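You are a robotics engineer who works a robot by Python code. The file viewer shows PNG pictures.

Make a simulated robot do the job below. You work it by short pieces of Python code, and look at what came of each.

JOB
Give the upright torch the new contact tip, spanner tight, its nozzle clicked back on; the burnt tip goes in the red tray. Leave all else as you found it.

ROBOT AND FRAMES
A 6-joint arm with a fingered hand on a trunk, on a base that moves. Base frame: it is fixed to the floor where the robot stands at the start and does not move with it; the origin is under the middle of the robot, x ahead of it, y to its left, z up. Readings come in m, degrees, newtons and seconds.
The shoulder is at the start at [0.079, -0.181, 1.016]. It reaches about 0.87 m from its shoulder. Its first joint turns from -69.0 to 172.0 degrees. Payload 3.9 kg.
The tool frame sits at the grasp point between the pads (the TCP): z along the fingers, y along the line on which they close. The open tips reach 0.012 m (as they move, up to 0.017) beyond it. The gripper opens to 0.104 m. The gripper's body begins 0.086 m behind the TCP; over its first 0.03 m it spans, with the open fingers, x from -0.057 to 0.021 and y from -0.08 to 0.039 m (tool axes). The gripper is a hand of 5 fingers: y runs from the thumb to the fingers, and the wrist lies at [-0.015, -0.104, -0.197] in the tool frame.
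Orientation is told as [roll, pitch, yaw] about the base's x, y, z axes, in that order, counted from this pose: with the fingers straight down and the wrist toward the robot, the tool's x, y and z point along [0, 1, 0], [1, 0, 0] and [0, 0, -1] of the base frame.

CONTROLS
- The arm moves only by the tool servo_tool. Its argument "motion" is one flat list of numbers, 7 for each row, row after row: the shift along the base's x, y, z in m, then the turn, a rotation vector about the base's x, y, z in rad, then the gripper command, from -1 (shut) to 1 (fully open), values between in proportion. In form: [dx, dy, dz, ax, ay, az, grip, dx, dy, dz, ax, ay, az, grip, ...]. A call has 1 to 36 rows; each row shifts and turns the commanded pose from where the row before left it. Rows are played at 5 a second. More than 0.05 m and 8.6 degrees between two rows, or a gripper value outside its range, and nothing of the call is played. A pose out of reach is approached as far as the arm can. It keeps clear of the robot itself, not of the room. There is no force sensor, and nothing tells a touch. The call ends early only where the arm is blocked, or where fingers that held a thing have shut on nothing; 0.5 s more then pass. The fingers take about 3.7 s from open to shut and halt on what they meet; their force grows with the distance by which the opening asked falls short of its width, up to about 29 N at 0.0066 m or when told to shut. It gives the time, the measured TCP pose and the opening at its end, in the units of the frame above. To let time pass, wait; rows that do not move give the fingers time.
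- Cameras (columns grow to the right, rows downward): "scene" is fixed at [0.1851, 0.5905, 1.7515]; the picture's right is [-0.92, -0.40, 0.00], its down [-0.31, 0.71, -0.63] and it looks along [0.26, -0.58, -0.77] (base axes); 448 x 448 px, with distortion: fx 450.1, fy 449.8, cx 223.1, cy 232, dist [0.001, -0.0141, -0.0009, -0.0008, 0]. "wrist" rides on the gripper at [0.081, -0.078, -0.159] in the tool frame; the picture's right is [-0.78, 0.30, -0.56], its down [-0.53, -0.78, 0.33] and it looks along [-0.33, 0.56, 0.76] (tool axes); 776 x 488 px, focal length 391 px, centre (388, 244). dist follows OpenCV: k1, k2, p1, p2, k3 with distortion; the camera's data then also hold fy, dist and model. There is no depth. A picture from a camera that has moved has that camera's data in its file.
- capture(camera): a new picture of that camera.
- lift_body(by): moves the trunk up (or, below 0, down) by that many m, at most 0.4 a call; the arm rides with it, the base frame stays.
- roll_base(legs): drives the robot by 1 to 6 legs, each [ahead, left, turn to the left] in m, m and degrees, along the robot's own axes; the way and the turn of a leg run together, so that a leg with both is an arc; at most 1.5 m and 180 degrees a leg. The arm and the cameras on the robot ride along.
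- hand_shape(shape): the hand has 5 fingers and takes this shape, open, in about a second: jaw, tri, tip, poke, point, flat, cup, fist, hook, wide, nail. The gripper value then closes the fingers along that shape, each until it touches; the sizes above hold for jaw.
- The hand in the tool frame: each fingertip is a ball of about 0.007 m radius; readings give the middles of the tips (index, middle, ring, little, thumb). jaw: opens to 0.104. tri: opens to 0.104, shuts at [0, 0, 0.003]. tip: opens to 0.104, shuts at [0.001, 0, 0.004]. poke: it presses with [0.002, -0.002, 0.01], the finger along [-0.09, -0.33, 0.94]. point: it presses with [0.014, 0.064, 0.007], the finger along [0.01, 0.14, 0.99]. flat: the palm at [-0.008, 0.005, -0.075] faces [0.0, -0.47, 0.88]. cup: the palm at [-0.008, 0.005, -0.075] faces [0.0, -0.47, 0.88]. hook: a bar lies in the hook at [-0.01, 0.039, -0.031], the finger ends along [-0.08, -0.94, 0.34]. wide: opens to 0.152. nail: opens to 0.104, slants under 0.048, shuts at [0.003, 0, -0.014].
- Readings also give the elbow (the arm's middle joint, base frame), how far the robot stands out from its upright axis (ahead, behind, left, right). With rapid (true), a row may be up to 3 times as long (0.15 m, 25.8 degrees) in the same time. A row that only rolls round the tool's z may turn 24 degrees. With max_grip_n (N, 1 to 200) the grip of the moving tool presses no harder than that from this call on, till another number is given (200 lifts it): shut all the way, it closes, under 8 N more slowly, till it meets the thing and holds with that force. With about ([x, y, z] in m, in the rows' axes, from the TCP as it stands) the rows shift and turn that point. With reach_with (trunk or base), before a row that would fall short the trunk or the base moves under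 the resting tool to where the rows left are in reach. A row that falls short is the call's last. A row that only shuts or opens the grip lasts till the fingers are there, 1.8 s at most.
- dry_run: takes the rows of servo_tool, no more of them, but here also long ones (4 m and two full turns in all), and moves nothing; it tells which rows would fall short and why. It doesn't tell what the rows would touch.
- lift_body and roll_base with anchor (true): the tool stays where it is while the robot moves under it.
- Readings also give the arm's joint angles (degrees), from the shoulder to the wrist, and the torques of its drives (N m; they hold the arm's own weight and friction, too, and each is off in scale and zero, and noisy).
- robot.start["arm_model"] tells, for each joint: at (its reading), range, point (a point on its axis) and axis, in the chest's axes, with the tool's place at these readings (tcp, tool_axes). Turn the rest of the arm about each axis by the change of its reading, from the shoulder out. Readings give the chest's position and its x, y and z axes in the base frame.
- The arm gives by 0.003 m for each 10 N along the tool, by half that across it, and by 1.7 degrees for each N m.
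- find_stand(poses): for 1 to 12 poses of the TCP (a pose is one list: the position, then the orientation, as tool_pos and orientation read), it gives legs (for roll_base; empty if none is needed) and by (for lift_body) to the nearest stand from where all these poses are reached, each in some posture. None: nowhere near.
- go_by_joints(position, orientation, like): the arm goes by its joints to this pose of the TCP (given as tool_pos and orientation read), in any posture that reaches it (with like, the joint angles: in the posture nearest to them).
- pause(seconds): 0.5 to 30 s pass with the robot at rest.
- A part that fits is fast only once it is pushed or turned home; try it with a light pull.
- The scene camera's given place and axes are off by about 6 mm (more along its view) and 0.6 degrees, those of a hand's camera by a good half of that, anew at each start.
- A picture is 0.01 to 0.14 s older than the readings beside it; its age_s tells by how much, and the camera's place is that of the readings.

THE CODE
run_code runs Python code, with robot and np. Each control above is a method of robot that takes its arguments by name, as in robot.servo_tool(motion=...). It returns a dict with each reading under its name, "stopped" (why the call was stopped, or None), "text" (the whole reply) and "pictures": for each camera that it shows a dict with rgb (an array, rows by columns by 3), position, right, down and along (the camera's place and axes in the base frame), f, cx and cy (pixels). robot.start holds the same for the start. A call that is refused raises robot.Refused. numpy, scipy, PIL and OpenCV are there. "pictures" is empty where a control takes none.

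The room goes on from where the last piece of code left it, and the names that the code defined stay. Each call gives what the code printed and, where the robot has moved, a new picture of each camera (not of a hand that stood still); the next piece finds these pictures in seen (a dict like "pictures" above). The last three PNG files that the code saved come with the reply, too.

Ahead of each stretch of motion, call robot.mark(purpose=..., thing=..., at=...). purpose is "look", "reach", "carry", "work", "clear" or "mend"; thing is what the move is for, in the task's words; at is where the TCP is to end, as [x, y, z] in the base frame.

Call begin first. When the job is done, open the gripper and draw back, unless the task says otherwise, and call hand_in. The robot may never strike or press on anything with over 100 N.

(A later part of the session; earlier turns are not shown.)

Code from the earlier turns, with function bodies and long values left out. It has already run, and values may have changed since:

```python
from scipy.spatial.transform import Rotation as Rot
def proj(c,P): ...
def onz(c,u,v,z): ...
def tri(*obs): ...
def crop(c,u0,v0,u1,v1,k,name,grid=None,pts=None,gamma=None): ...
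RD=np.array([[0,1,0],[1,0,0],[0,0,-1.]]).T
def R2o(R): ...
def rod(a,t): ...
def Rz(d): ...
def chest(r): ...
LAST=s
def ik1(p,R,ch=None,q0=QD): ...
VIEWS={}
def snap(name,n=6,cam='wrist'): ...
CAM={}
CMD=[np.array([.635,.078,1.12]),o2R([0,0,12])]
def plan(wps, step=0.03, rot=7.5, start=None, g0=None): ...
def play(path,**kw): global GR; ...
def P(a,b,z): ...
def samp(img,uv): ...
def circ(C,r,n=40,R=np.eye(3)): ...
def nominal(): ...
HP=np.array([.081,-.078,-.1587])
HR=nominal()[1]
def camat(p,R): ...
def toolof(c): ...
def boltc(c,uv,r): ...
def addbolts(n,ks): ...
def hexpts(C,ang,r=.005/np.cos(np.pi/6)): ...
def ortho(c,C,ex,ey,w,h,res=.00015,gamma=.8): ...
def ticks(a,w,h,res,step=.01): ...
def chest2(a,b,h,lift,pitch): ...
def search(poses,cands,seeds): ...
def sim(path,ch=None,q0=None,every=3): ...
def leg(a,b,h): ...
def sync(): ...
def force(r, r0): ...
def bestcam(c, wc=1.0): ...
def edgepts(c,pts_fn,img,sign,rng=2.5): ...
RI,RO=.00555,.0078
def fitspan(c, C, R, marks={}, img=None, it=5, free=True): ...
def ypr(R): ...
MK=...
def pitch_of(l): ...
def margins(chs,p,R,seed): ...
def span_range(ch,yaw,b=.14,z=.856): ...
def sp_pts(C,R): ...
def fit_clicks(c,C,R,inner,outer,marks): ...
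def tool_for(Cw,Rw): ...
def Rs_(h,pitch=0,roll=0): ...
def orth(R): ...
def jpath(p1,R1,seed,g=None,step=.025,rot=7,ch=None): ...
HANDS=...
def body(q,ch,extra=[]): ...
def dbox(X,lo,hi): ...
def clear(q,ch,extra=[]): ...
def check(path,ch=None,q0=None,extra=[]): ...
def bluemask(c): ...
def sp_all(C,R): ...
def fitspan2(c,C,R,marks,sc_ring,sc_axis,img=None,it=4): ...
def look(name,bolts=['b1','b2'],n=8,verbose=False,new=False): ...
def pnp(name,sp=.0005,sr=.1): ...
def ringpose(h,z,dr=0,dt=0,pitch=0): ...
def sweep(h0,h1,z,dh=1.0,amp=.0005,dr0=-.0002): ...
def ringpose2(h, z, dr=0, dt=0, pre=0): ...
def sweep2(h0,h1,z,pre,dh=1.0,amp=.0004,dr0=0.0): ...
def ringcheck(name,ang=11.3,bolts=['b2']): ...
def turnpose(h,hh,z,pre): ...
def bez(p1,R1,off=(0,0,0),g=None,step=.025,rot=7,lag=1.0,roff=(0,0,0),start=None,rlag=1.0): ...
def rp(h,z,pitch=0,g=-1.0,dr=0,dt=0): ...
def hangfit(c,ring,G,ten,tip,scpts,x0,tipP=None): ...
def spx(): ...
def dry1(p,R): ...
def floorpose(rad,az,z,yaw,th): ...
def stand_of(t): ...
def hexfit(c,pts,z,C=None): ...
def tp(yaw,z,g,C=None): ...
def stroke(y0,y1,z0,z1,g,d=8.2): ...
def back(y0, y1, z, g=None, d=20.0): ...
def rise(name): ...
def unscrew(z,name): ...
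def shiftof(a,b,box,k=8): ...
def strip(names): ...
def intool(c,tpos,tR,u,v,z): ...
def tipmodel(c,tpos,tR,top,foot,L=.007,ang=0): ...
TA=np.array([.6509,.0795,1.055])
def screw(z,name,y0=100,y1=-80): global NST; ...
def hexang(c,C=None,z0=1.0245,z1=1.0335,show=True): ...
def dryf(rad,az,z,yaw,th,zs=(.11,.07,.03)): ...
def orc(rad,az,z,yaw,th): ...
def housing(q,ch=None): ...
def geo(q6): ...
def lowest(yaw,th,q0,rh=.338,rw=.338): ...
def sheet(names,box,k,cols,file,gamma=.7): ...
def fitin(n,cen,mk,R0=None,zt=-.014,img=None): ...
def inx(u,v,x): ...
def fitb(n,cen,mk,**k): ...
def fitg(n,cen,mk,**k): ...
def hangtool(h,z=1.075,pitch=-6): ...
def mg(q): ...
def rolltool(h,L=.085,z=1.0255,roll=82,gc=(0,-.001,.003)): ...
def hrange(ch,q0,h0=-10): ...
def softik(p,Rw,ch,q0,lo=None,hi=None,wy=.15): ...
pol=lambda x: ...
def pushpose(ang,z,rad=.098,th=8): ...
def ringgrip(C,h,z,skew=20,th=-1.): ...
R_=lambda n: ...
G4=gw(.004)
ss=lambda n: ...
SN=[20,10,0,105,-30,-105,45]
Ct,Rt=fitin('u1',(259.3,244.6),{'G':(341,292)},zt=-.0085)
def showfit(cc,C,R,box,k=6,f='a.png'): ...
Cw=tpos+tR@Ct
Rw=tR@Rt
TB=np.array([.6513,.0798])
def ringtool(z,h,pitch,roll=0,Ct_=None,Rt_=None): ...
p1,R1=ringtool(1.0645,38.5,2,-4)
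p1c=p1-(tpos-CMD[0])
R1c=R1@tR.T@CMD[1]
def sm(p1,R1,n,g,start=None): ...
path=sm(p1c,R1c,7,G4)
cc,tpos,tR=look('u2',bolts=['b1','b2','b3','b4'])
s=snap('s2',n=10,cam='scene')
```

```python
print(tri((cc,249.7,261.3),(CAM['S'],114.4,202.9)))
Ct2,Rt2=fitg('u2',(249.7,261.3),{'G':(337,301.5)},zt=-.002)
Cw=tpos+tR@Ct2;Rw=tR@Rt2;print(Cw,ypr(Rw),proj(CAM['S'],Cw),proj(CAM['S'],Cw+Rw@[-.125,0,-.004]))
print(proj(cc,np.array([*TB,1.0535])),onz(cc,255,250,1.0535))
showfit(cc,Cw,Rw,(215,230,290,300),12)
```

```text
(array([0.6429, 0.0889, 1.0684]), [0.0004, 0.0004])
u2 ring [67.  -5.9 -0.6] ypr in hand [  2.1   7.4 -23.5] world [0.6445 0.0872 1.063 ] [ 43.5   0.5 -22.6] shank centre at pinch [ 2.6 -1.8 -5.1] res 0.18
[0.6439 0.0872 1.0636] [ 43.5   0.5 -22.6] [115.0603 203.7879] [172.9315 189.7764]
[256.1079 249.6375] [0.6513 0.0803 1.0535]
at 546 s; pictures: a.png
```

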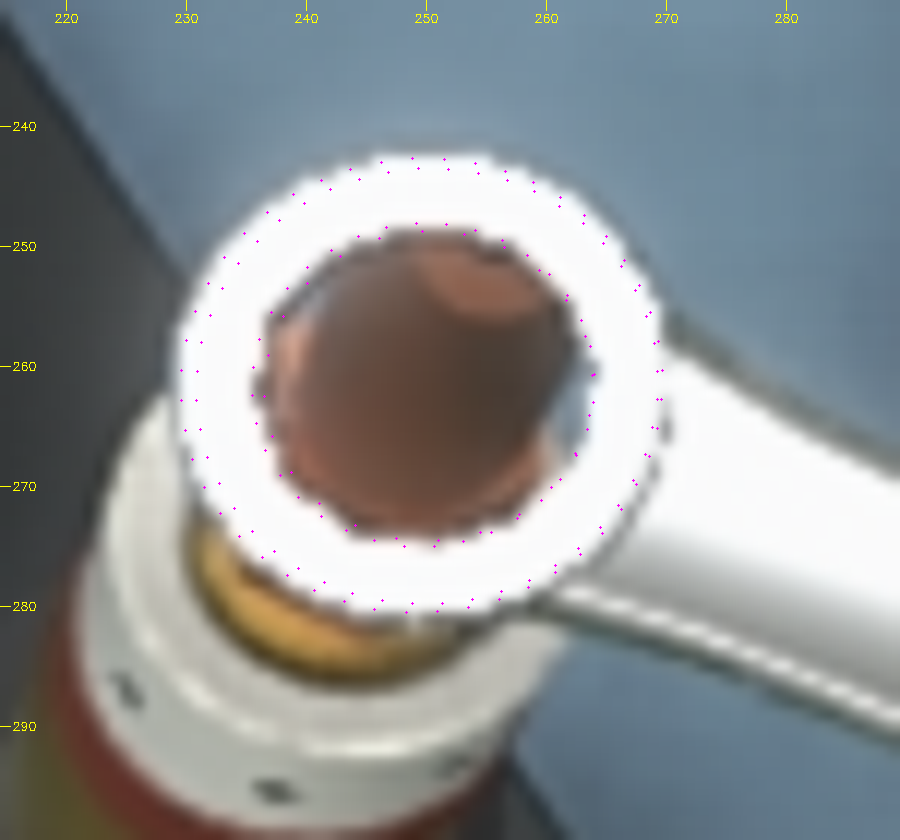

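```python
L_=sorted({(v['read']['time'],k) for k,v in VIEWS.items() if 'read' in v and v['read'].get('time',0)>495})
for t,k in L_:
    rd=VIEWS[k]['read'];ft=np.array(rd['fingertips'])*1e3
    print(t,k,rd['width'],ft[0],ft[4],round((ft[0,1]+ft[4,1])/2,2))
```

```text
497.0 F46 0.0194 [ 9.  16.8  4.7] [ -0.4 -17.6   3.3] -0.4
498.2 F47 0.0175 [ 9.1 15.1  4.3] [  0.  -16.7   2.3] -0.8
499.7 F48 0.007 [8.5 4.6 3. ] [ 0.8 -6.6  1.1] -1.0
501.2 F49 0.0076 [8.5 4.6 3. ] [ 0.8 -6.6  1.1] -1.0
505.9 F50 0.0193 [  3.2  16.9 -14.2] [  2.6 -17.2 -14.6] -0.15
509.0 F51 0.0078 [  3.8  10.3 -15.2] [  2.8 -11.7 -14.9] -0.7
510.5 F52 0.0062 [  4.1   9.3 -13.6] [  2.8 -11.7 -14.9] -1.2
513.0 F53 0.0056 [  4.1   9.3 -13.6] [  2.6 -12.6 -14.2] -1.65
515.5 F54 0.0059 [  3.9   8.5 -14.7] [  2.6 -12.6 -14.2] -2.05
519.5 F55 0.006 [  3.9   8.5 -14.7] [  2.6 -12.6 -14.2] -2.05
523.5 F56 0.0058 [  3.8   9.3 -13.4] [  4.  -11.9 -15.6] -1.3
527.5 F57 0.0058 [  3.8   9.3 -13.4] [  4.  -11.9 -15.6] -1.3
529.7 F58 0.0058 [  3.8   9.3 -13.4] [  4.  -11.9 -15.6] -1.3
535.1 F59 0.0057 [  3.8   9.3 -13.4] [  2.1 -12.7 -14. ] -1.7
535.1 n0 0.0057 [  3.8   9.3 -13.4] [  2.1 -12.7 -14. ] -1.7
535.1 s0 0.0057 [  3.8   9.3 -13.4] [  2.1 -12.7 -14. ] -1.7
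544.3 s1 0.0059 [  4.1   9.5 -13.7] [  2.9 -12.2 -15.4] -1.35
544.3 u1 0.0059 [  4.1   9.5 -13.7] [  2.9 -12.2 -15.4] -1.35
546.2 s2 0.0058 [  3.7   7.6 -14.8] [  2.1 -13.2 -14. ] -2.8
546.2 u2 0.0058 [  3.7   7.6 -14.8] [  2.1 -13.2 -14. ] -2.8
at 546 s; pictures: none, as the robot has not moved
```

```python
Cw2=np.array([.6436,.0877,1.065]);Bt=tR.T@(Cw2-Rw[:,2]*.0073-tpos);print(Bt)
Bt2=Bt+[0,.0008,0]
R1=Rs_(40,0,4)@Rs_(40).T@Rz(-2)@tR
dc=CMD[0]-tpos;dR=tR.T@CMD[1]
pa=np.array([.6513,.0801,1.0585])-R1@Bt2+dc;pb=pa-[0,0,.0105]
path=sm(pa,R1@dR,4,G4);path+=sm(pb,R1@dR,4,G4,start=path[-1][:2]);check(path)
play(path)
cc,tpos,tR=look('u3',bolts=['b1','b2','b3','b4'])
crop(cc,190,200,395,345,5,'a.png',grid=10)
s=snap('s3',n=10,cam='scene');crop(s,100,160,200,230,10,'b.png',grid=10)
```

```text
[ 0.0665 -0.0035  0.0046]
rows 8 ik 0.0001 margin [110.  21.  61.  10.  12.  44.] {'torch': 0.041, 'block': 0.141, 'noz': 0.14, 'tray': 0.258, 'table': 0.184, 'wall': 0.363, 'board': 0.286}
stopped: None | t 548.3 pos [0.6011, 0.0346, 1.0443] ori [6.7, 5.1, -50.8] w 0.0054 q [45.1, -1.1, 0.0, 79.5, 152.7, 102.2, -125.2]
   off cmd mm [-1.1 -0.4 -1.3] deg [-0.01 -0.06 -0.  ]
u3 9 res 0.27 tool-cmd [-1.2  0.6 -1.2]
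at 548 s; pictures: scene, wrist, a.png, b.png
```

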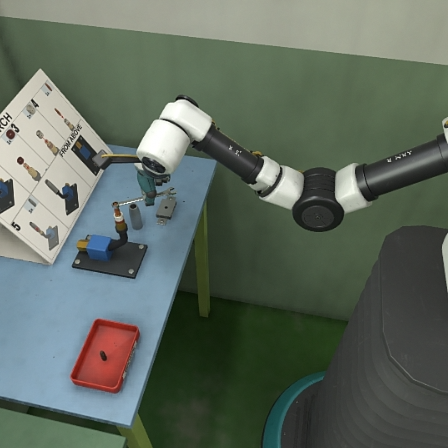

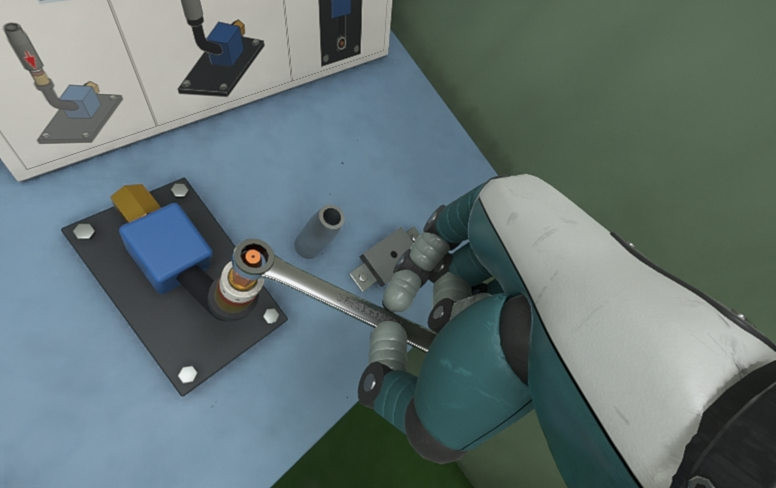

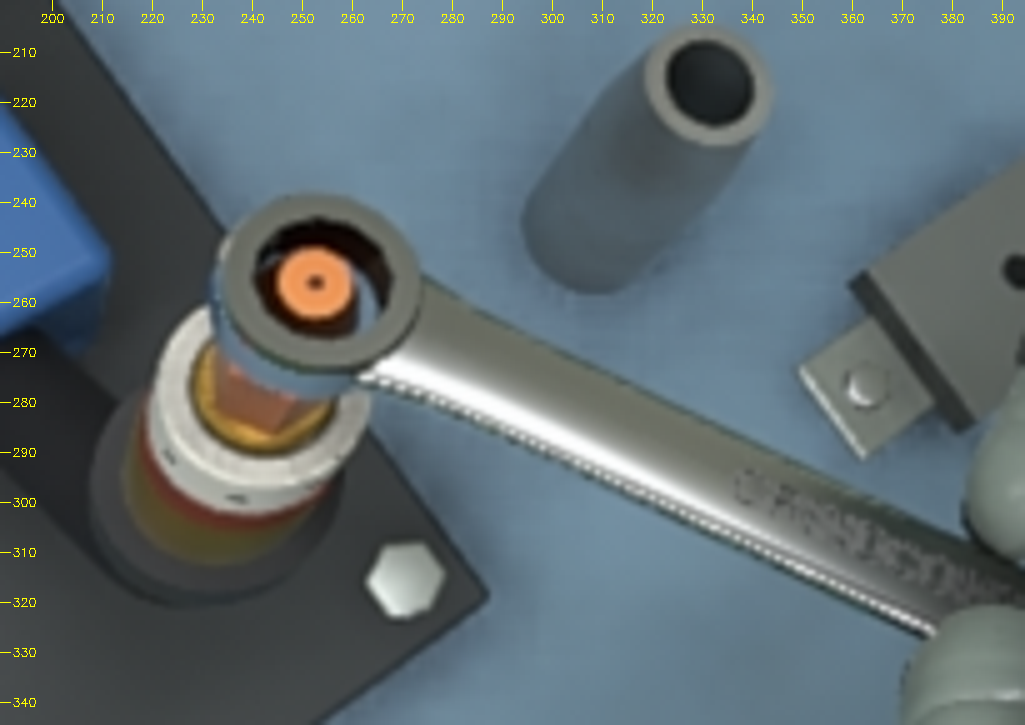

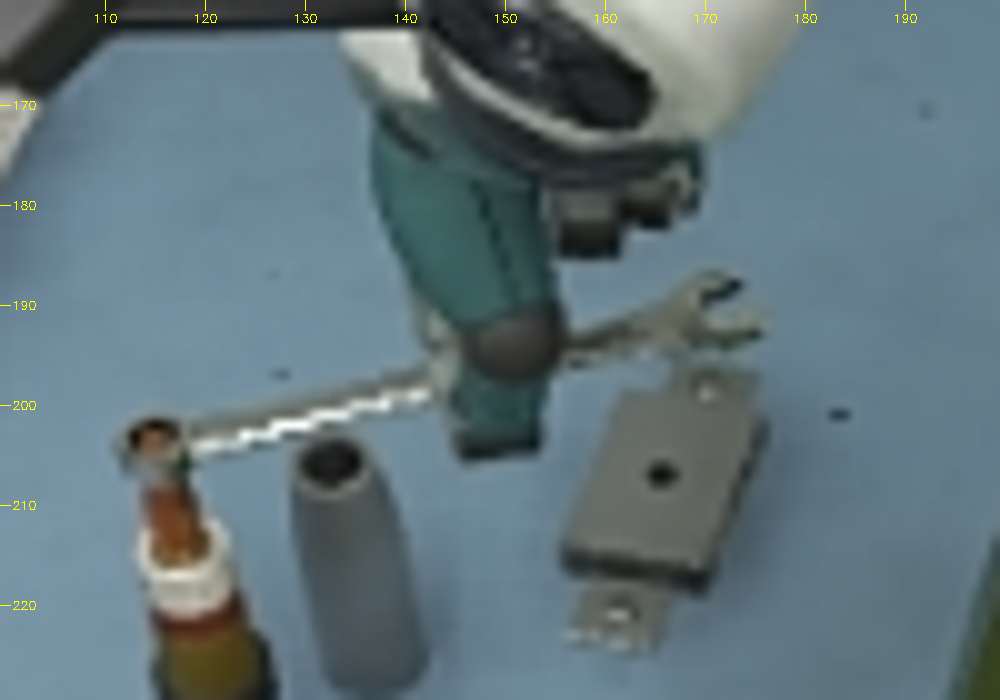

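```python
Ct2,Rt2=fitin('u3',(253.8,255.3),{'G':(339.5,297.5)},zt=-.002)
Cw=tpos+tR@Ct2;Rw=tR@Rt2;print(Cw,ypr(Rw))
r0=LAST
path=plan([(CMD[0]-[0,0,.023],None,G4,.0023)]);check(path)
r=play(path);print(force(r,r0))
cc,tpos,tR=look('u4',bolts=['b1','b2','b3','b4'])
crop(cc,190,200,395,345,5,'a.png',grid=10)
s=snap('s4',n=10,cam='scene');crop(s,100,170,200,240,10,'b.png',grid=10)
```

```text
u3 ring [66.8 -2.5 -0.5] ypr in hand [ 1.7  8.9 -1.6] world [0.651  0.0781 1.0529] [40.9  2.2  3.2] shank centre at pinch [ 2.4 -0.5 -6.4] res 0.15
[0.6513 0.0789 1.0529] [41.   2.1  3.2]
rows 10 ik 0.0003 margin [110.  22.  65.  10.  13.  47.] {'torch': 0.04, 'block': 0.123, 'noz': 0.119, 'tray': 0.243, 'table': 0.161, 'wall': 0.363, 'board': 0.274}
stopped: None | t 550.7 pos [0.6009, 0.0345, 1.0222] ori [6.7, 5.0, -50.8] w 0.0055 q [43.6, -1.0, 0.0, 77.7, 153.1, 99.2, -123.7]
   off cmd mm [-1.3 -0.5 -0.4] deg [-0.09 -0.12 -0.  ]
[-0.6  0.8  3. ]
u4 7 res 0.38 tool-cmd [-0.5  1.3  0.1]
at 551 s; pictures: scene, wrist, a.png, b.png
```

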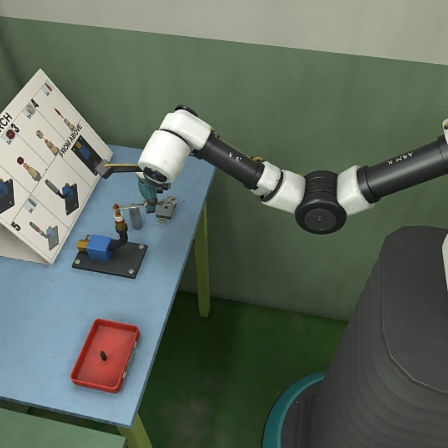

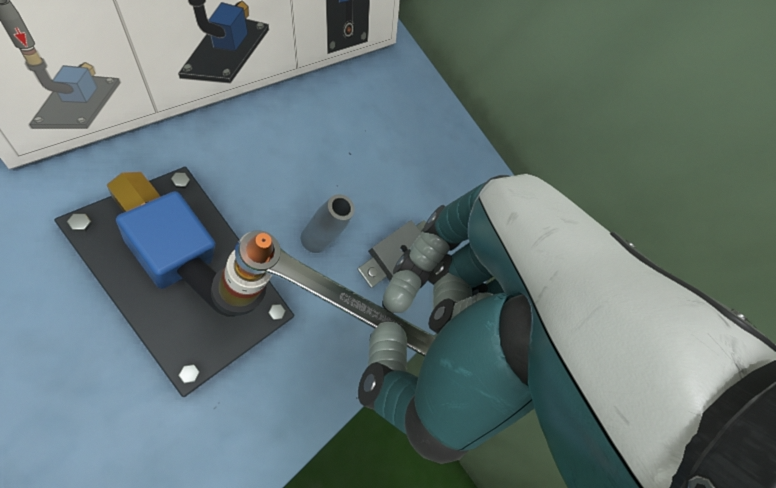

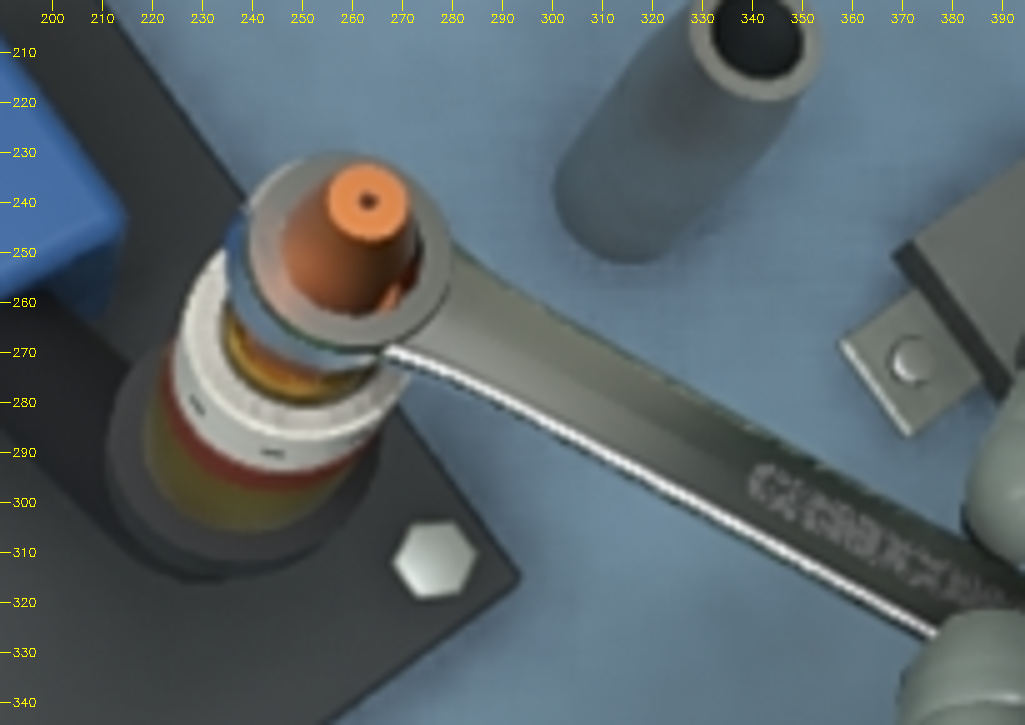

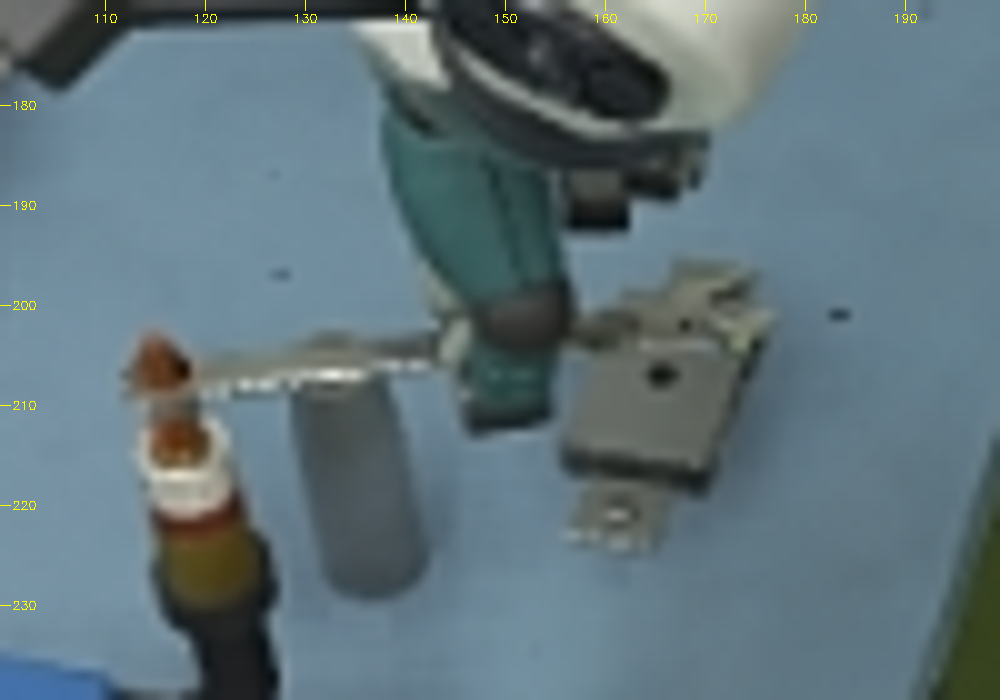

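```python
Ct2,Rt2=fitin('u4',(259.5,249.7),{'G':(343,296)},zt=-.012,img=VIEWS['u4']['flt']@[0,1.,-.8])
Cw=tpos+tR@Ct2;Rw=tR@Rt2;print(Cw,ypr(Rw))
for z in [1.036,1.038,1.04,1.042,1.044,1.0535]: print(z,proj(cc,np.array([.6513,.0801,z])),proj(CAM['S'],np.array([.6513,.0801,z])))
hangfit(cc,(259.5,249.7),(343,296),proj(cc,Cw+Rw@MK['ten']),(262.9,239.6),[(125,206.3),(140,204.8),(158,202.5)],[1.042,40,-8])
crop(cc,215,220,300,305,12,'a.png',grid=10)
```

```text
u4 ring [ 67.6  -5.6 -14.5] ypr in hand [ 4.  -0.2  3.3] world [0.6504 0.0807 1.0449] [42.4 -7.2  7.9] shank centre at pinch [  3.   -1.4 -10.1] res 0.39
[0.6501 0.0804 1.0454] [42.5 -7.2  7.8]
1.036 [255.1244 253.9098] [116.1867 209.3841]
1.038 [255.8763 252.3891] [116.0202 208.7512]
1.04 [256.6445 250.8357] [115.8532 208.1163]
1.042 [257.4294 249.2483] [115.6856 207.4793]
1.044 [258.2317 247.626 ] [115.5175 206.8403]
1.0535 [262.2971 239.4046] [114.7115 203.7766]
[ 1.0418 41.6266 -5.6036 -0.1339 -0.0271] [-0.41  0.07  0.88 -0.48 -0.34  0.28 -0.13  0.12 -1.   -0.15  0.38]
at 551 s; pictures: a.png
```

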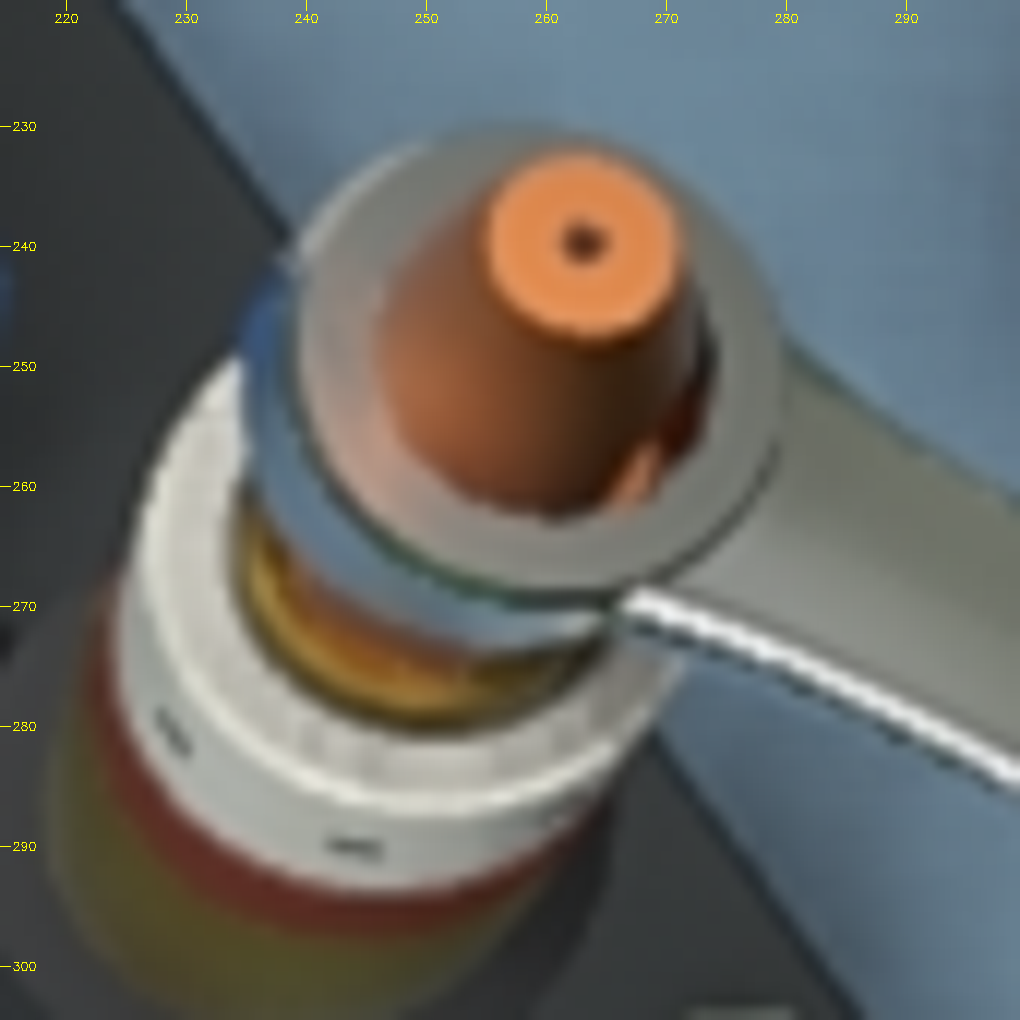

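```python
Cr=np.array([.651,.080,1.0385])
def about(Cr,dR,shift,n,g,start=None,smooth=True):
    p0,R0=start or CMD;rv=Rot.from_matrix(dR).as_rotvec();out=[]
    for f in (ss(n) if smooth else np.arange(1,n+1)/n):
        M=Rot.from_rotvec(rv*f).as_matrix();out.append((Cr+M@(p0-Cr)+np.array(shift)*f,M@R0,g))
    return out
dR=Rs_(38.5,1,-4)@Rs_(42,-6.5,0).T
path=about(Cr,dR,.0008*Rz(40)[:,0],6,G4);check(path)
r=play(path);print(force(r,r0))
cc,tpos,tR=look('u5',bolts=['b1','b2','b3','b4'])
crop(cc,190,200,395,345,5,'a.png',grid=10)
s=snap('s5',n=10,cam='scene');crop(s,100,170,200,240,10,'b.png',grid=10)
```

```text
rows 6 ik 0.0002 margin [110.  18.  68.  11.  13.  48.] {'torch': 0.041, 'block': 0.124, 'noz': 0.121, 'tray': 0.242, 'table': 0.161, 'wall': 0.363, 'board': 0.275}
stopped: None | t 552.3 pos [0.5985, 0.0356, 1.0308] ori [-0.7, 0.5, -54.6] w 0.0053 q [47.3, -5.4, 0.0, 72.7, 141.0, 102.7, -125.0]
   off cmd mm [-0.9 -1.6 -0.7] deg [-0.25 -0.07  0.27]
[ 0.6  0.6 -0.9]
u5 b3 no
u5 8 res 0.36 tool-cmd [-1.   0.2 -1.2]
at 552 s; pictures: scene, wrist, a.png, b.png
```

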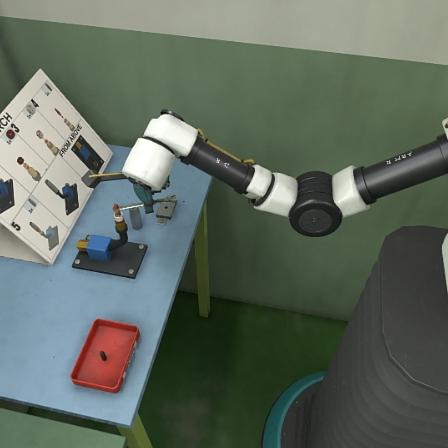

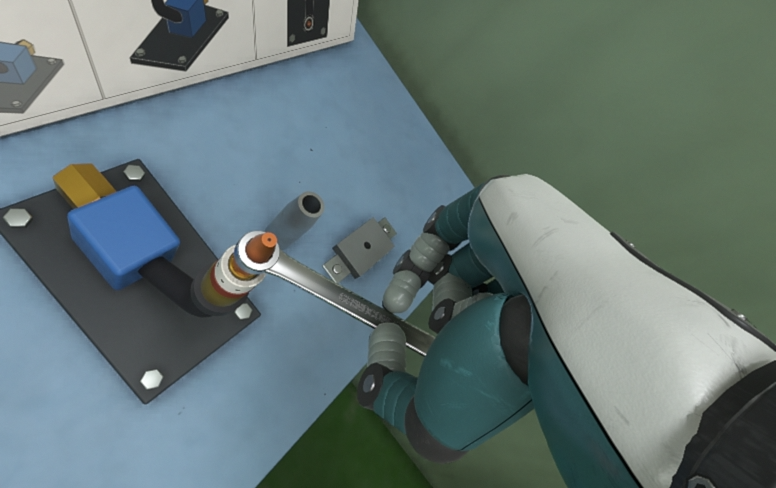

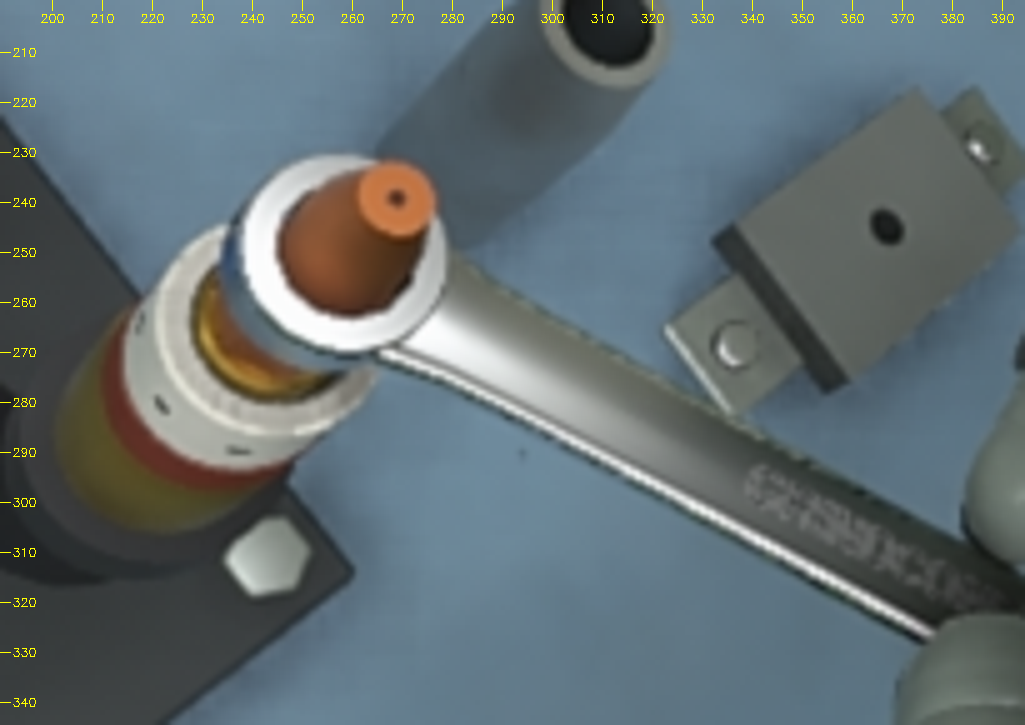

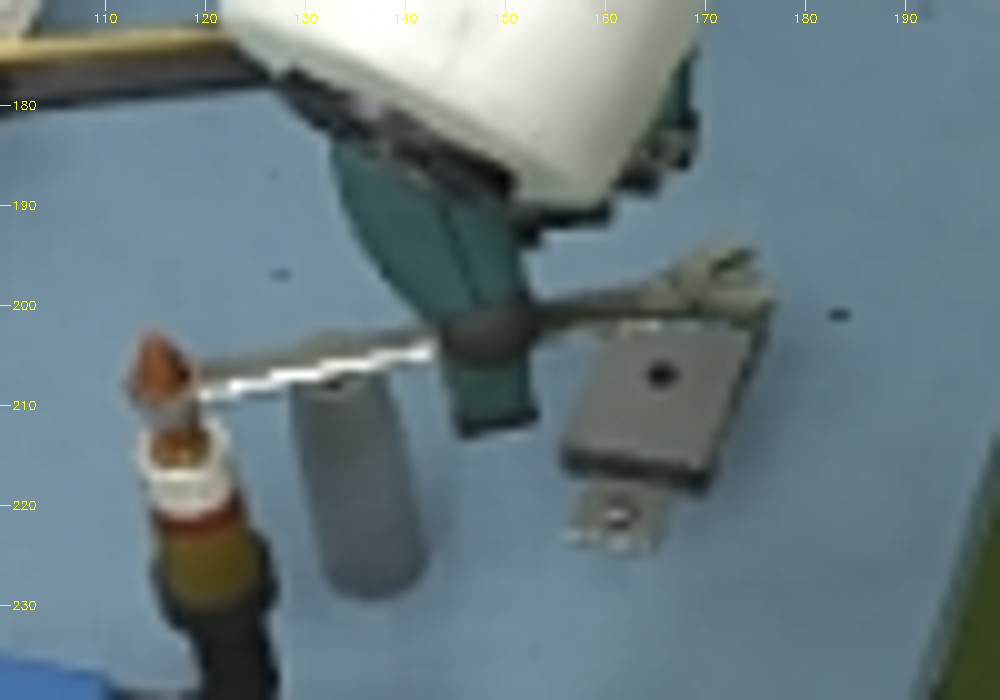

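```python
Ct2,Rt2=fitg('u5',(258.8,250),{'G':(342.3,296.3)},zt=-.011)
Cw=tpos+tR@Ct2;Rw=tR@Rt2;print(Cw,ypr(Rw))
hangfit(cc,(258.8,250),(342.3,296.3),proj(cc,Cw+Rw@MK['ten']),(268.5,238.8),[(125,206.4),(140,203.6),(158,200.4)],[1.042,40,0])
print(LAST['fingertips'])
```

```text
u5 ring [ 67.3  -4.  -11.2] ypr in hand [  1.6  -1.  -19.3] world [0.6506 0.0786 1.0419] [ 37.   -0.4 -18.8] shank centre at pinch [ 3.1 -0.8 -6.1] res 0.3
[0.651  0.0797 1.041 ] [ 37.1  -0.6 -18.5]
[ 1.0414 37.9384 -0.3382 -0.8362  0.3966] [ 0.55 -0.59 -0.33  0.84  0.52 -0.6  -0.75  0.35 -0.88 -1.04 -1.08]
[[0.0038, 0.0083, -0.0139], [-0.0088, -0.0037, -0.0596], [-0.0256, -0.0036, -0.0664], [-0.0366, -0.0049, -0.071], [0.0024, -0.0119, -0.0147]]
at 552 s; pictures: none, as the robot has not moved
```

```python
r0=LAST
path=about(CMD[0]+[0,0,.006],Rs_(37.5,2,0)@Rs_(37.5).T,[0,0,-.009],9,G4,smooth=False);check(path)
r=play(path);print(force(r,r0))
cc,tpos,tR=look('u6',bolts=['b1','b2','b3','b4'])
crop(cc,190,200,395,345,5,'a.png',grid=10)
s=snap('s6',n=10,cam='scene');crop(s,100,170,200,240,10,'b.png',grid=10)
```

```text
rows 9 ik 0.0002 margin [114.  18.  67.  23.  12.  48.] {'torch': 0.038, 'block': 0.124, 'noz': 0.125, 'tray': 0.234, 'table': 0.161, 'wall': 0.372, 'board': 0.277}
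stopped: None | t 554.7 pos [0.5995, 0.0361, 1.0221] ori [-2.8, 0.5, -54.7] w 0.0057 q [48.6, -5.7, 0.0, 68.9, 140.1, 102.2, -124.6]
   off cmd mm [ 0.3 -1.  -0.4] deg [-0.24  0.06  0.19]
[-1.3 -2.4  1.1]
u6 b3 no
u6 9 res 0.57 tool-cmd [-0.2  0.9 -0. ]
at 555 s; pictures: scene, wrist, a.png, b.png
```

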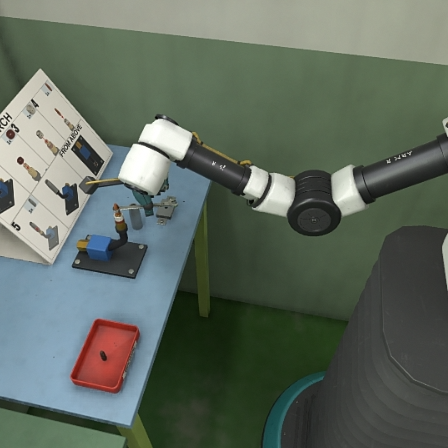

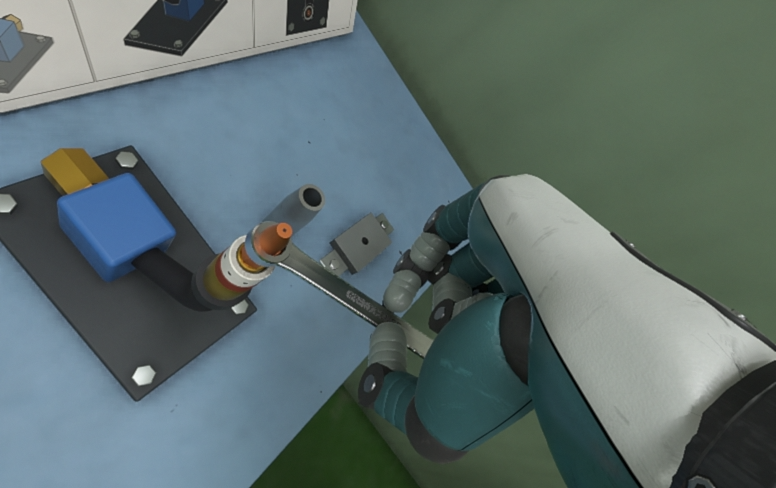

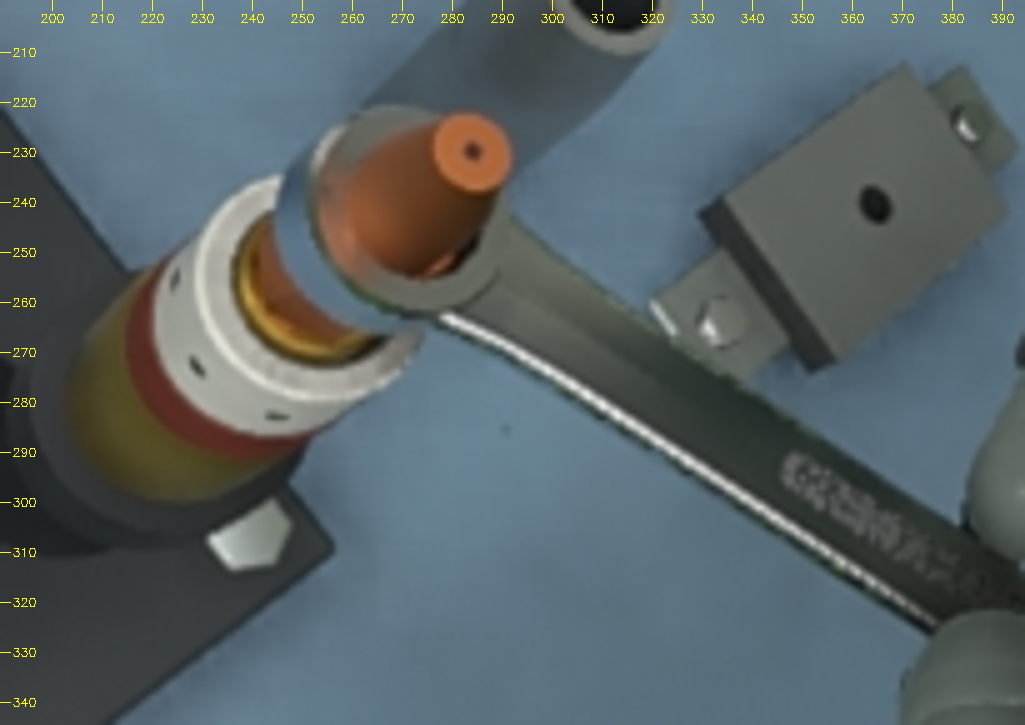

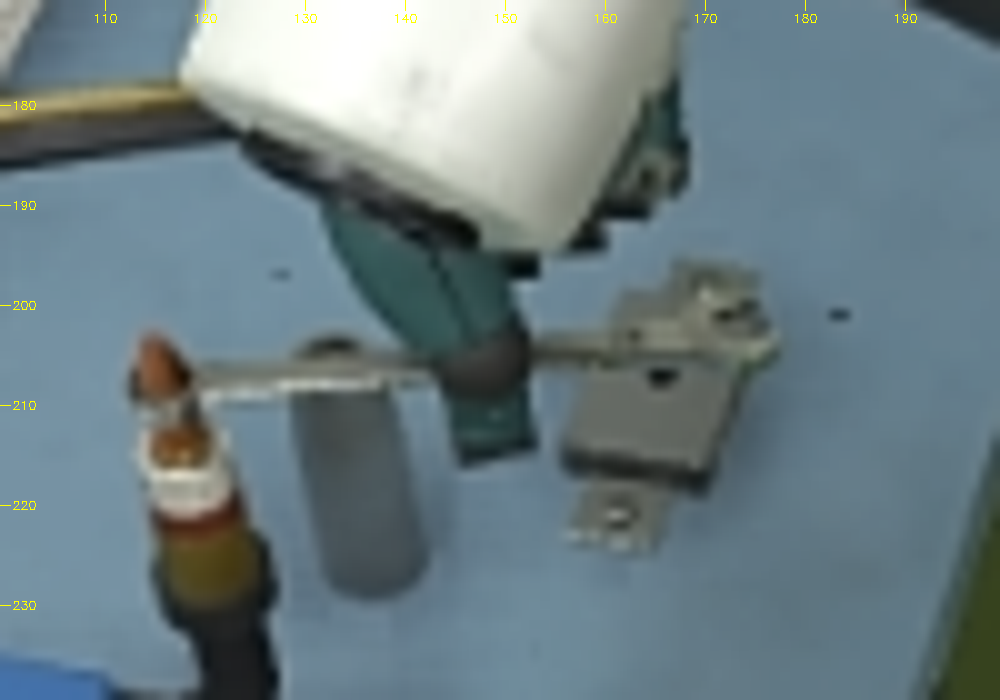

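```python
ch=chest(LAST)
for h in [40,30,20,10,0,-10,-20,-30,-40,-50,-60]:
    p,R=rolltool(h)
    o=[]
    for s in ([15,50,0,105,75,-85,145],[15,50,0,105,-105,85,-35],[15,50,0,105,75,-85,-165]):
        q,e=ik1(p,R,ch,s);o.append((q.round(0).astype(int).tolist(),float(e)))
    p,R=hangtool(h,1.04,0);q,e=ik1(p,R,ch,LAST['joint angles']);q2,e2=ik1(p,R,ch,SN)
    print(h,*o,'| upright',q.round(0).astype(int).tolist(),e,q2.round(0).astype(int).tolist(),e2)
```

```text
40 ([76, 9, 0, 5, 35, -105, 53], 0.2469) ([63, 19, 0, 17, -139, 106, -131], 0.279) ([53, 17, 0, 46, 67, -114, -171], 2.0227) | upright [46, -4, 0, 76, 143, 101, -129] 0.0001 [48, -15, 0, 58, -45, -92, 65] 0.0
30 ([75, 10, 0, 6, 40, -103, 61], 0.1729) ([71, 19, 0, 3, -138, 96, -130], 0.1486) ([47, 17, 0, 59, 66, -114, -171], 1.8052) | upright [48, -7, 0, 71, 138, 105, -120] 0.0 [50, -17, 0, 52, -48, -96, 76] 0.0
20 ([63, 11, 0, 29, 49, -104, 79], 0.0001) ([70, 18, 0, 3, -134, 93, -124], 0.1404) ([40, 16, 0, 72, 64, -113, -171], 1.5914) | upright [52, -9, 0, 65, 135, 109, -110] 0.0 [54, -18, 0, 44, -48, -100, 88] 0.0
10 ([47, 12, 0, 59, 55, -105, 99], 0.0) ([50, 18, 0, 35, -124, 97, -102], 0.0) ([36, 14, 0, 80, 61, -107, -171], 1.4125) | upright [57, -10, 0, 55, 134, 112, -98] 0.0 [60, -18, 0, 33, -45, -104, 101] 0.0
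0 ([39, 10, 0, 74, 54, -100, 113], 0.0001) ([42, 18, 0, 51, -122, 92, -87], 0.0) ([32, 12, 0, 87, 57, -102, -171], 1.2478) | upright [66, -10, 0, 38, 138, 113, -82] 0.0 [72, -18, 0, 11, -38, -102, 118] 0.0
-10 ([34, 8, 0, 83, 49, -96, 123], 0.0001) ([36, 17, 0, 62, -123, 86, -74], 0.0) ([29, 8, 0, 92, 49, -97, -171], 1.1004) | upright [70, -10, 0, 30, 143, 114, -69] 0.0777 [87, -18, 0, 3, -27, -95, 137] 0.0673
-20 ([30, 3, 0, 90, 40, -91, 132], 0.0002) ([31, 15, 0, 71, -127, 81, -62], 0.0) ([27, 3, 0, 95, 39, -93, -171], 0.973) | upright [69, -9, 0, 32, 147, 114, -59] 0.1303 [77, -18, 0, 3, -27, -107, 141] 0.196
-30 ([28, -3, 0, 93, 29, -87, 140], 0.0) ([29, 12, 0, 77, -135, 76, -50], 0.0) ([26, -4, 0, 96, 28, -88, -171], 0.8614) | upright [69, -9, 0, 32, 152, 114, -48] 0.1968 [63, -18, 0, 32, -29, -114, 143] 0.2128
-40 ([26, -9, 0, 93, 17, -82, 147], 0.0) ([27, 8, 0, 82, -145, 73, -39], 0.0) ([25, -10, 0, 95, 16, -83, -171], 0.7496) | upright [69, -8, 0, 32, 157, 114, -37] 0.2642 [65, -18, 0, 32, -21, -114, 156] 0.2763
-50 ([26, -15, 0, 91, 5, -76, 154], 0.0) ([27, 3, 0, 84, -156, 71, -28], 0.0001) ([25, -16, 0, 92, 4, -76, -171], 0.6175) | upright [66, -7, 0, 38, 161, 114, -29] 0.3314 [66, -17, 0, 32, -14, -114, 167] 0.3363
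-60 ([27, -20, 0, 86, -7, -70, 164], 0.0001) ([27, -2, 0, 85, -163, 69, -18], 0.1167) ([27, -21, 0, 86, -8, -70, -171], 0.4452) | upright [69, -6, 0, 32, 163, 114, -19] 0.4337 [67, -16, 0, 32, -9, -114, 171] 0.3872
at 555 s; pictures: none, as the robot has not moved
```

```python
print(ch[0],chest2(-.024,.092,12,.002,.6)[0],LAST['robot x, y, heading'])
SRN=[35,10,0,75,55,-100,110];SRF=[40,18,0,55,-122,92,-87]
res=[]
for a in [-.024,.03,.08,.13]:
  for b in [.092,.15,.2,.26,.32]:
    for hd in [-15,0,12,24]:
        c2=chest2(a,b,hd,.002,.6)
        for nm,s in (('N',SRN),('F',SRF)):
            q=s;ms=[];Q=[]
            for h in [0,20,40]:
                q,e=ik1(*rolltool(h),c2,q);ms.append(mg(q) if e<.002 else -1);Q.append(q)
            res.append((min(ms),a,b,hd,nm,Q[0].round(0),Q[2].round(0)))
for x in sorted(res,key=lambda x:-x[0]):
    if x[0]>2: print(x)
```

```text
[-0.0722  0.0732  1.3354] [-0.0669  0.0788  1.337 ] [-0.0425, 0.085, 12.0]
at 555 s; pictures: none, as the robot has not moved
```

```python
def rolltool2(h,L=.085,z=1.0255,roll=82,sl=0,gc=(0,-.001,.003)):
    R=Rz(h-90+sl)@rod([0,1,0],np.radians(roll))@RD
    return np.array([TB[0],TB[1],z])-L*Rz(h)[:,0]-R@np.array(gc),R
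for sl in [0,-15,-30,-45]:
    for h in [38,20,5]:
        o=[]
        for s in (SRN,SRF):
            q,e=ik1(*rolltool2(h,sl=sl),ch,s);o.append((q.round(0).astype(int).tolist(),float(e)))
        p,R=rolltool2(h,sl=sl)
        cam=dict(cc);cam.update(position=p+R@HP,right=R@HR[:,0],down=R@HR[:,1],along=R@HR[:,2])
        print(sl,h,*o,'ring px',proj(cam,np.array([*TB,1.035])).round(0),{k:round(v,3) for k,v in clear(np.array(o[0][0],float),ch).items() if v<.1})
print(HANDS)
print([k for k in VIEWS])
```

```text
0 38 ([71, 10, 0, 16, 40, -108, 59], 0.2411) ([78, 18, 0, 3, -146, 97, -140], 0.2275) ring px [209. 241.] {'torch': 0.088}
0 20 ([63, 11, 0, 28, 49, -104, 79], 0.0) ([70, 18, 0, 3, -134, 93, -124], 0.1415) ring px [209. 241.] {'torch': 0.062}
0 5 ([43, 11, 0, 67, 55, -103, 106], 0.0) ([46, 18, 0, 44, -122, 95, -94], 0.0) ring px [209. 241.] {'torch': 0.061}
-15 38 ([73, 12, 0, 10, 43, -101, 67], 0.1414) ([72, 20, 0, 3, -136, 93, -127], 0.213) ring px [201. 266.] {'torch': 0.079}
-15 20 ([44, 14, 0, 65, 57, -103, 104], 0.0) ([47, 20, 0, 41, -122, 95, -96], 0.0) ring px [201. 266.] {'torch': 0.063}
-15 5 ([33, 11, 0, 84, 52, -96, 123], 0.0) ([35, 19, 0, 62, -120, 87, -75], 0.0001) ring px [201. 266.] {'torch': 0.063}
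-30 38 ([51, 15, 0, 52, 56, -103, 96], 0.0001) ([55, 21, 0, 26, -124, 95, -106], 0.0) ring px [206. 292.] {'torch': 0.06, 'noz': 0.094}
-30 20 ([34, 14, 0, 82, 55, -96, 122], 0.0) ([36, 22, 0, 60, -118, 87, -77], 0.0001) ring px [206. 292.] {'torch': 0.063}
-30 5 ([26, 7, 0, 95, 42, -90, 137], 0.0001) ([27, 19, 0, 76, -125, 79, -57], 0.0) ring px [206. 292.] {'torch': 0.064}
-45 38 ([38, 17, 0, 74, 58, -96, 116], 0.0) ([40, 23, 0, 51, -118, 89, -84], 0.0002) ring px [221. 316.] {'torch': 0.065}
-45 20 ([26, 11, 0, 95, 46, -89, 137], 0.0) ([28, 22, 0, 75, -122, 79, -58], 0.0) ring px [221. 316.] {'torch': 0.064}
-45 5 ([21, 0, 0, 102, 26, -85, 149], 0.0) ([22, 17, 0, 88, -135, 74, -38], 0.0) ring px [221. 316.] {'torch': 0.064}
[([0, 0, -0.005], 0.016), ([-0.005, 0.035, -0.035], 0.025), ([-0.04, 0.02, -0.045], 0.025), ([0, -0.035, -0.045], 0.025), ([-0.017, 0.0, -0.085], 0.045), ([-0.015, -0.04, -0.115], 0.045), ([-0.015, -0.07, -0.15], 0.045), ([-0.015, -0.104, -0.197], 0.055), ([0.085, -0.085, -0.168], 0.032)]
['W2', 'W0', 'W1', 'S', 'W3', 'tmp', 'W4', 'W5', 'W6', 'W7', 'S7', 'W8', 'W9', 'W10', 'W11', 'W12', 'W13', 'W14', 'W15', 'W16', 'W17', 'W18', 'W19', 'W20', 'W21', 'W22', 'W23', 'W24', 'W25', 'W26', 'W27', 'W28', 'W29', 'W30', 'W31', 'W32', 'W33', 'W34', 'W35', 'W36', 'W37', 'W38', 'W39', 'W40', 'W41', 'W42', 'W43', 'W44', 'W45', 'W46', 'W47', 'W48', 'W49', 'W50', 'W51', 'W52', 'U1', 'US1', 'U2', 'U3', 'U4', 'U5', 'U6', 'U7', 'U8', 'U9', 'U10', 'U11', 'U12', 'U13', 'U14', 'U15', 'US2', 'N1', 'US3', 'N2', 'N3', 'N4', 'N5', 'N6', 'N7', 'T2o', 'T2', 'T3o', 'T3', 'T4o', 'T4', 'T5o', 'T5', 'T6o', 'T6', 'T7o', 'T7', 'T8o', 'T8', 'T9o', 'T9', 'T10o', 'T10', 'T11o', 'T12o', 'US4', 'F1', 'FS1', 'F2', 'F3', 'F4', 'F5', 'F6', 'F7', 'F8', 'F9', 'F10', 'F11', 'F12', 'F13', 'F14',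 'F15', 'F16', 'F17', 'F18', 'F19', 'F20', 'F21', 'F22', 'F23', 'F24', 'F25', 'F26', 'F27', 'F28', 'F29', 'F30', 'F31', 'FS2', 'F32', 'F33', 'F34', 'F35', 'F36', 'F37', 'F38', 'F39', 'F40', 'F41', 'F42', 'F43', 'F44', 'F45', 'F46', 'F47', 'F48', 'F49', 'F50', 'F51', 'F52', 'F53', 'F54', 'F55', 'F56', 'F57', 'F58', 'F59', 'n0', 's0', 'u1', 's1', 'u2', 's2', 'u3', 's3', 'u4', 's4', 'u5', 's5', 'u6', 's6']
at 555 s; pictures: none, as the robot has not moved
```

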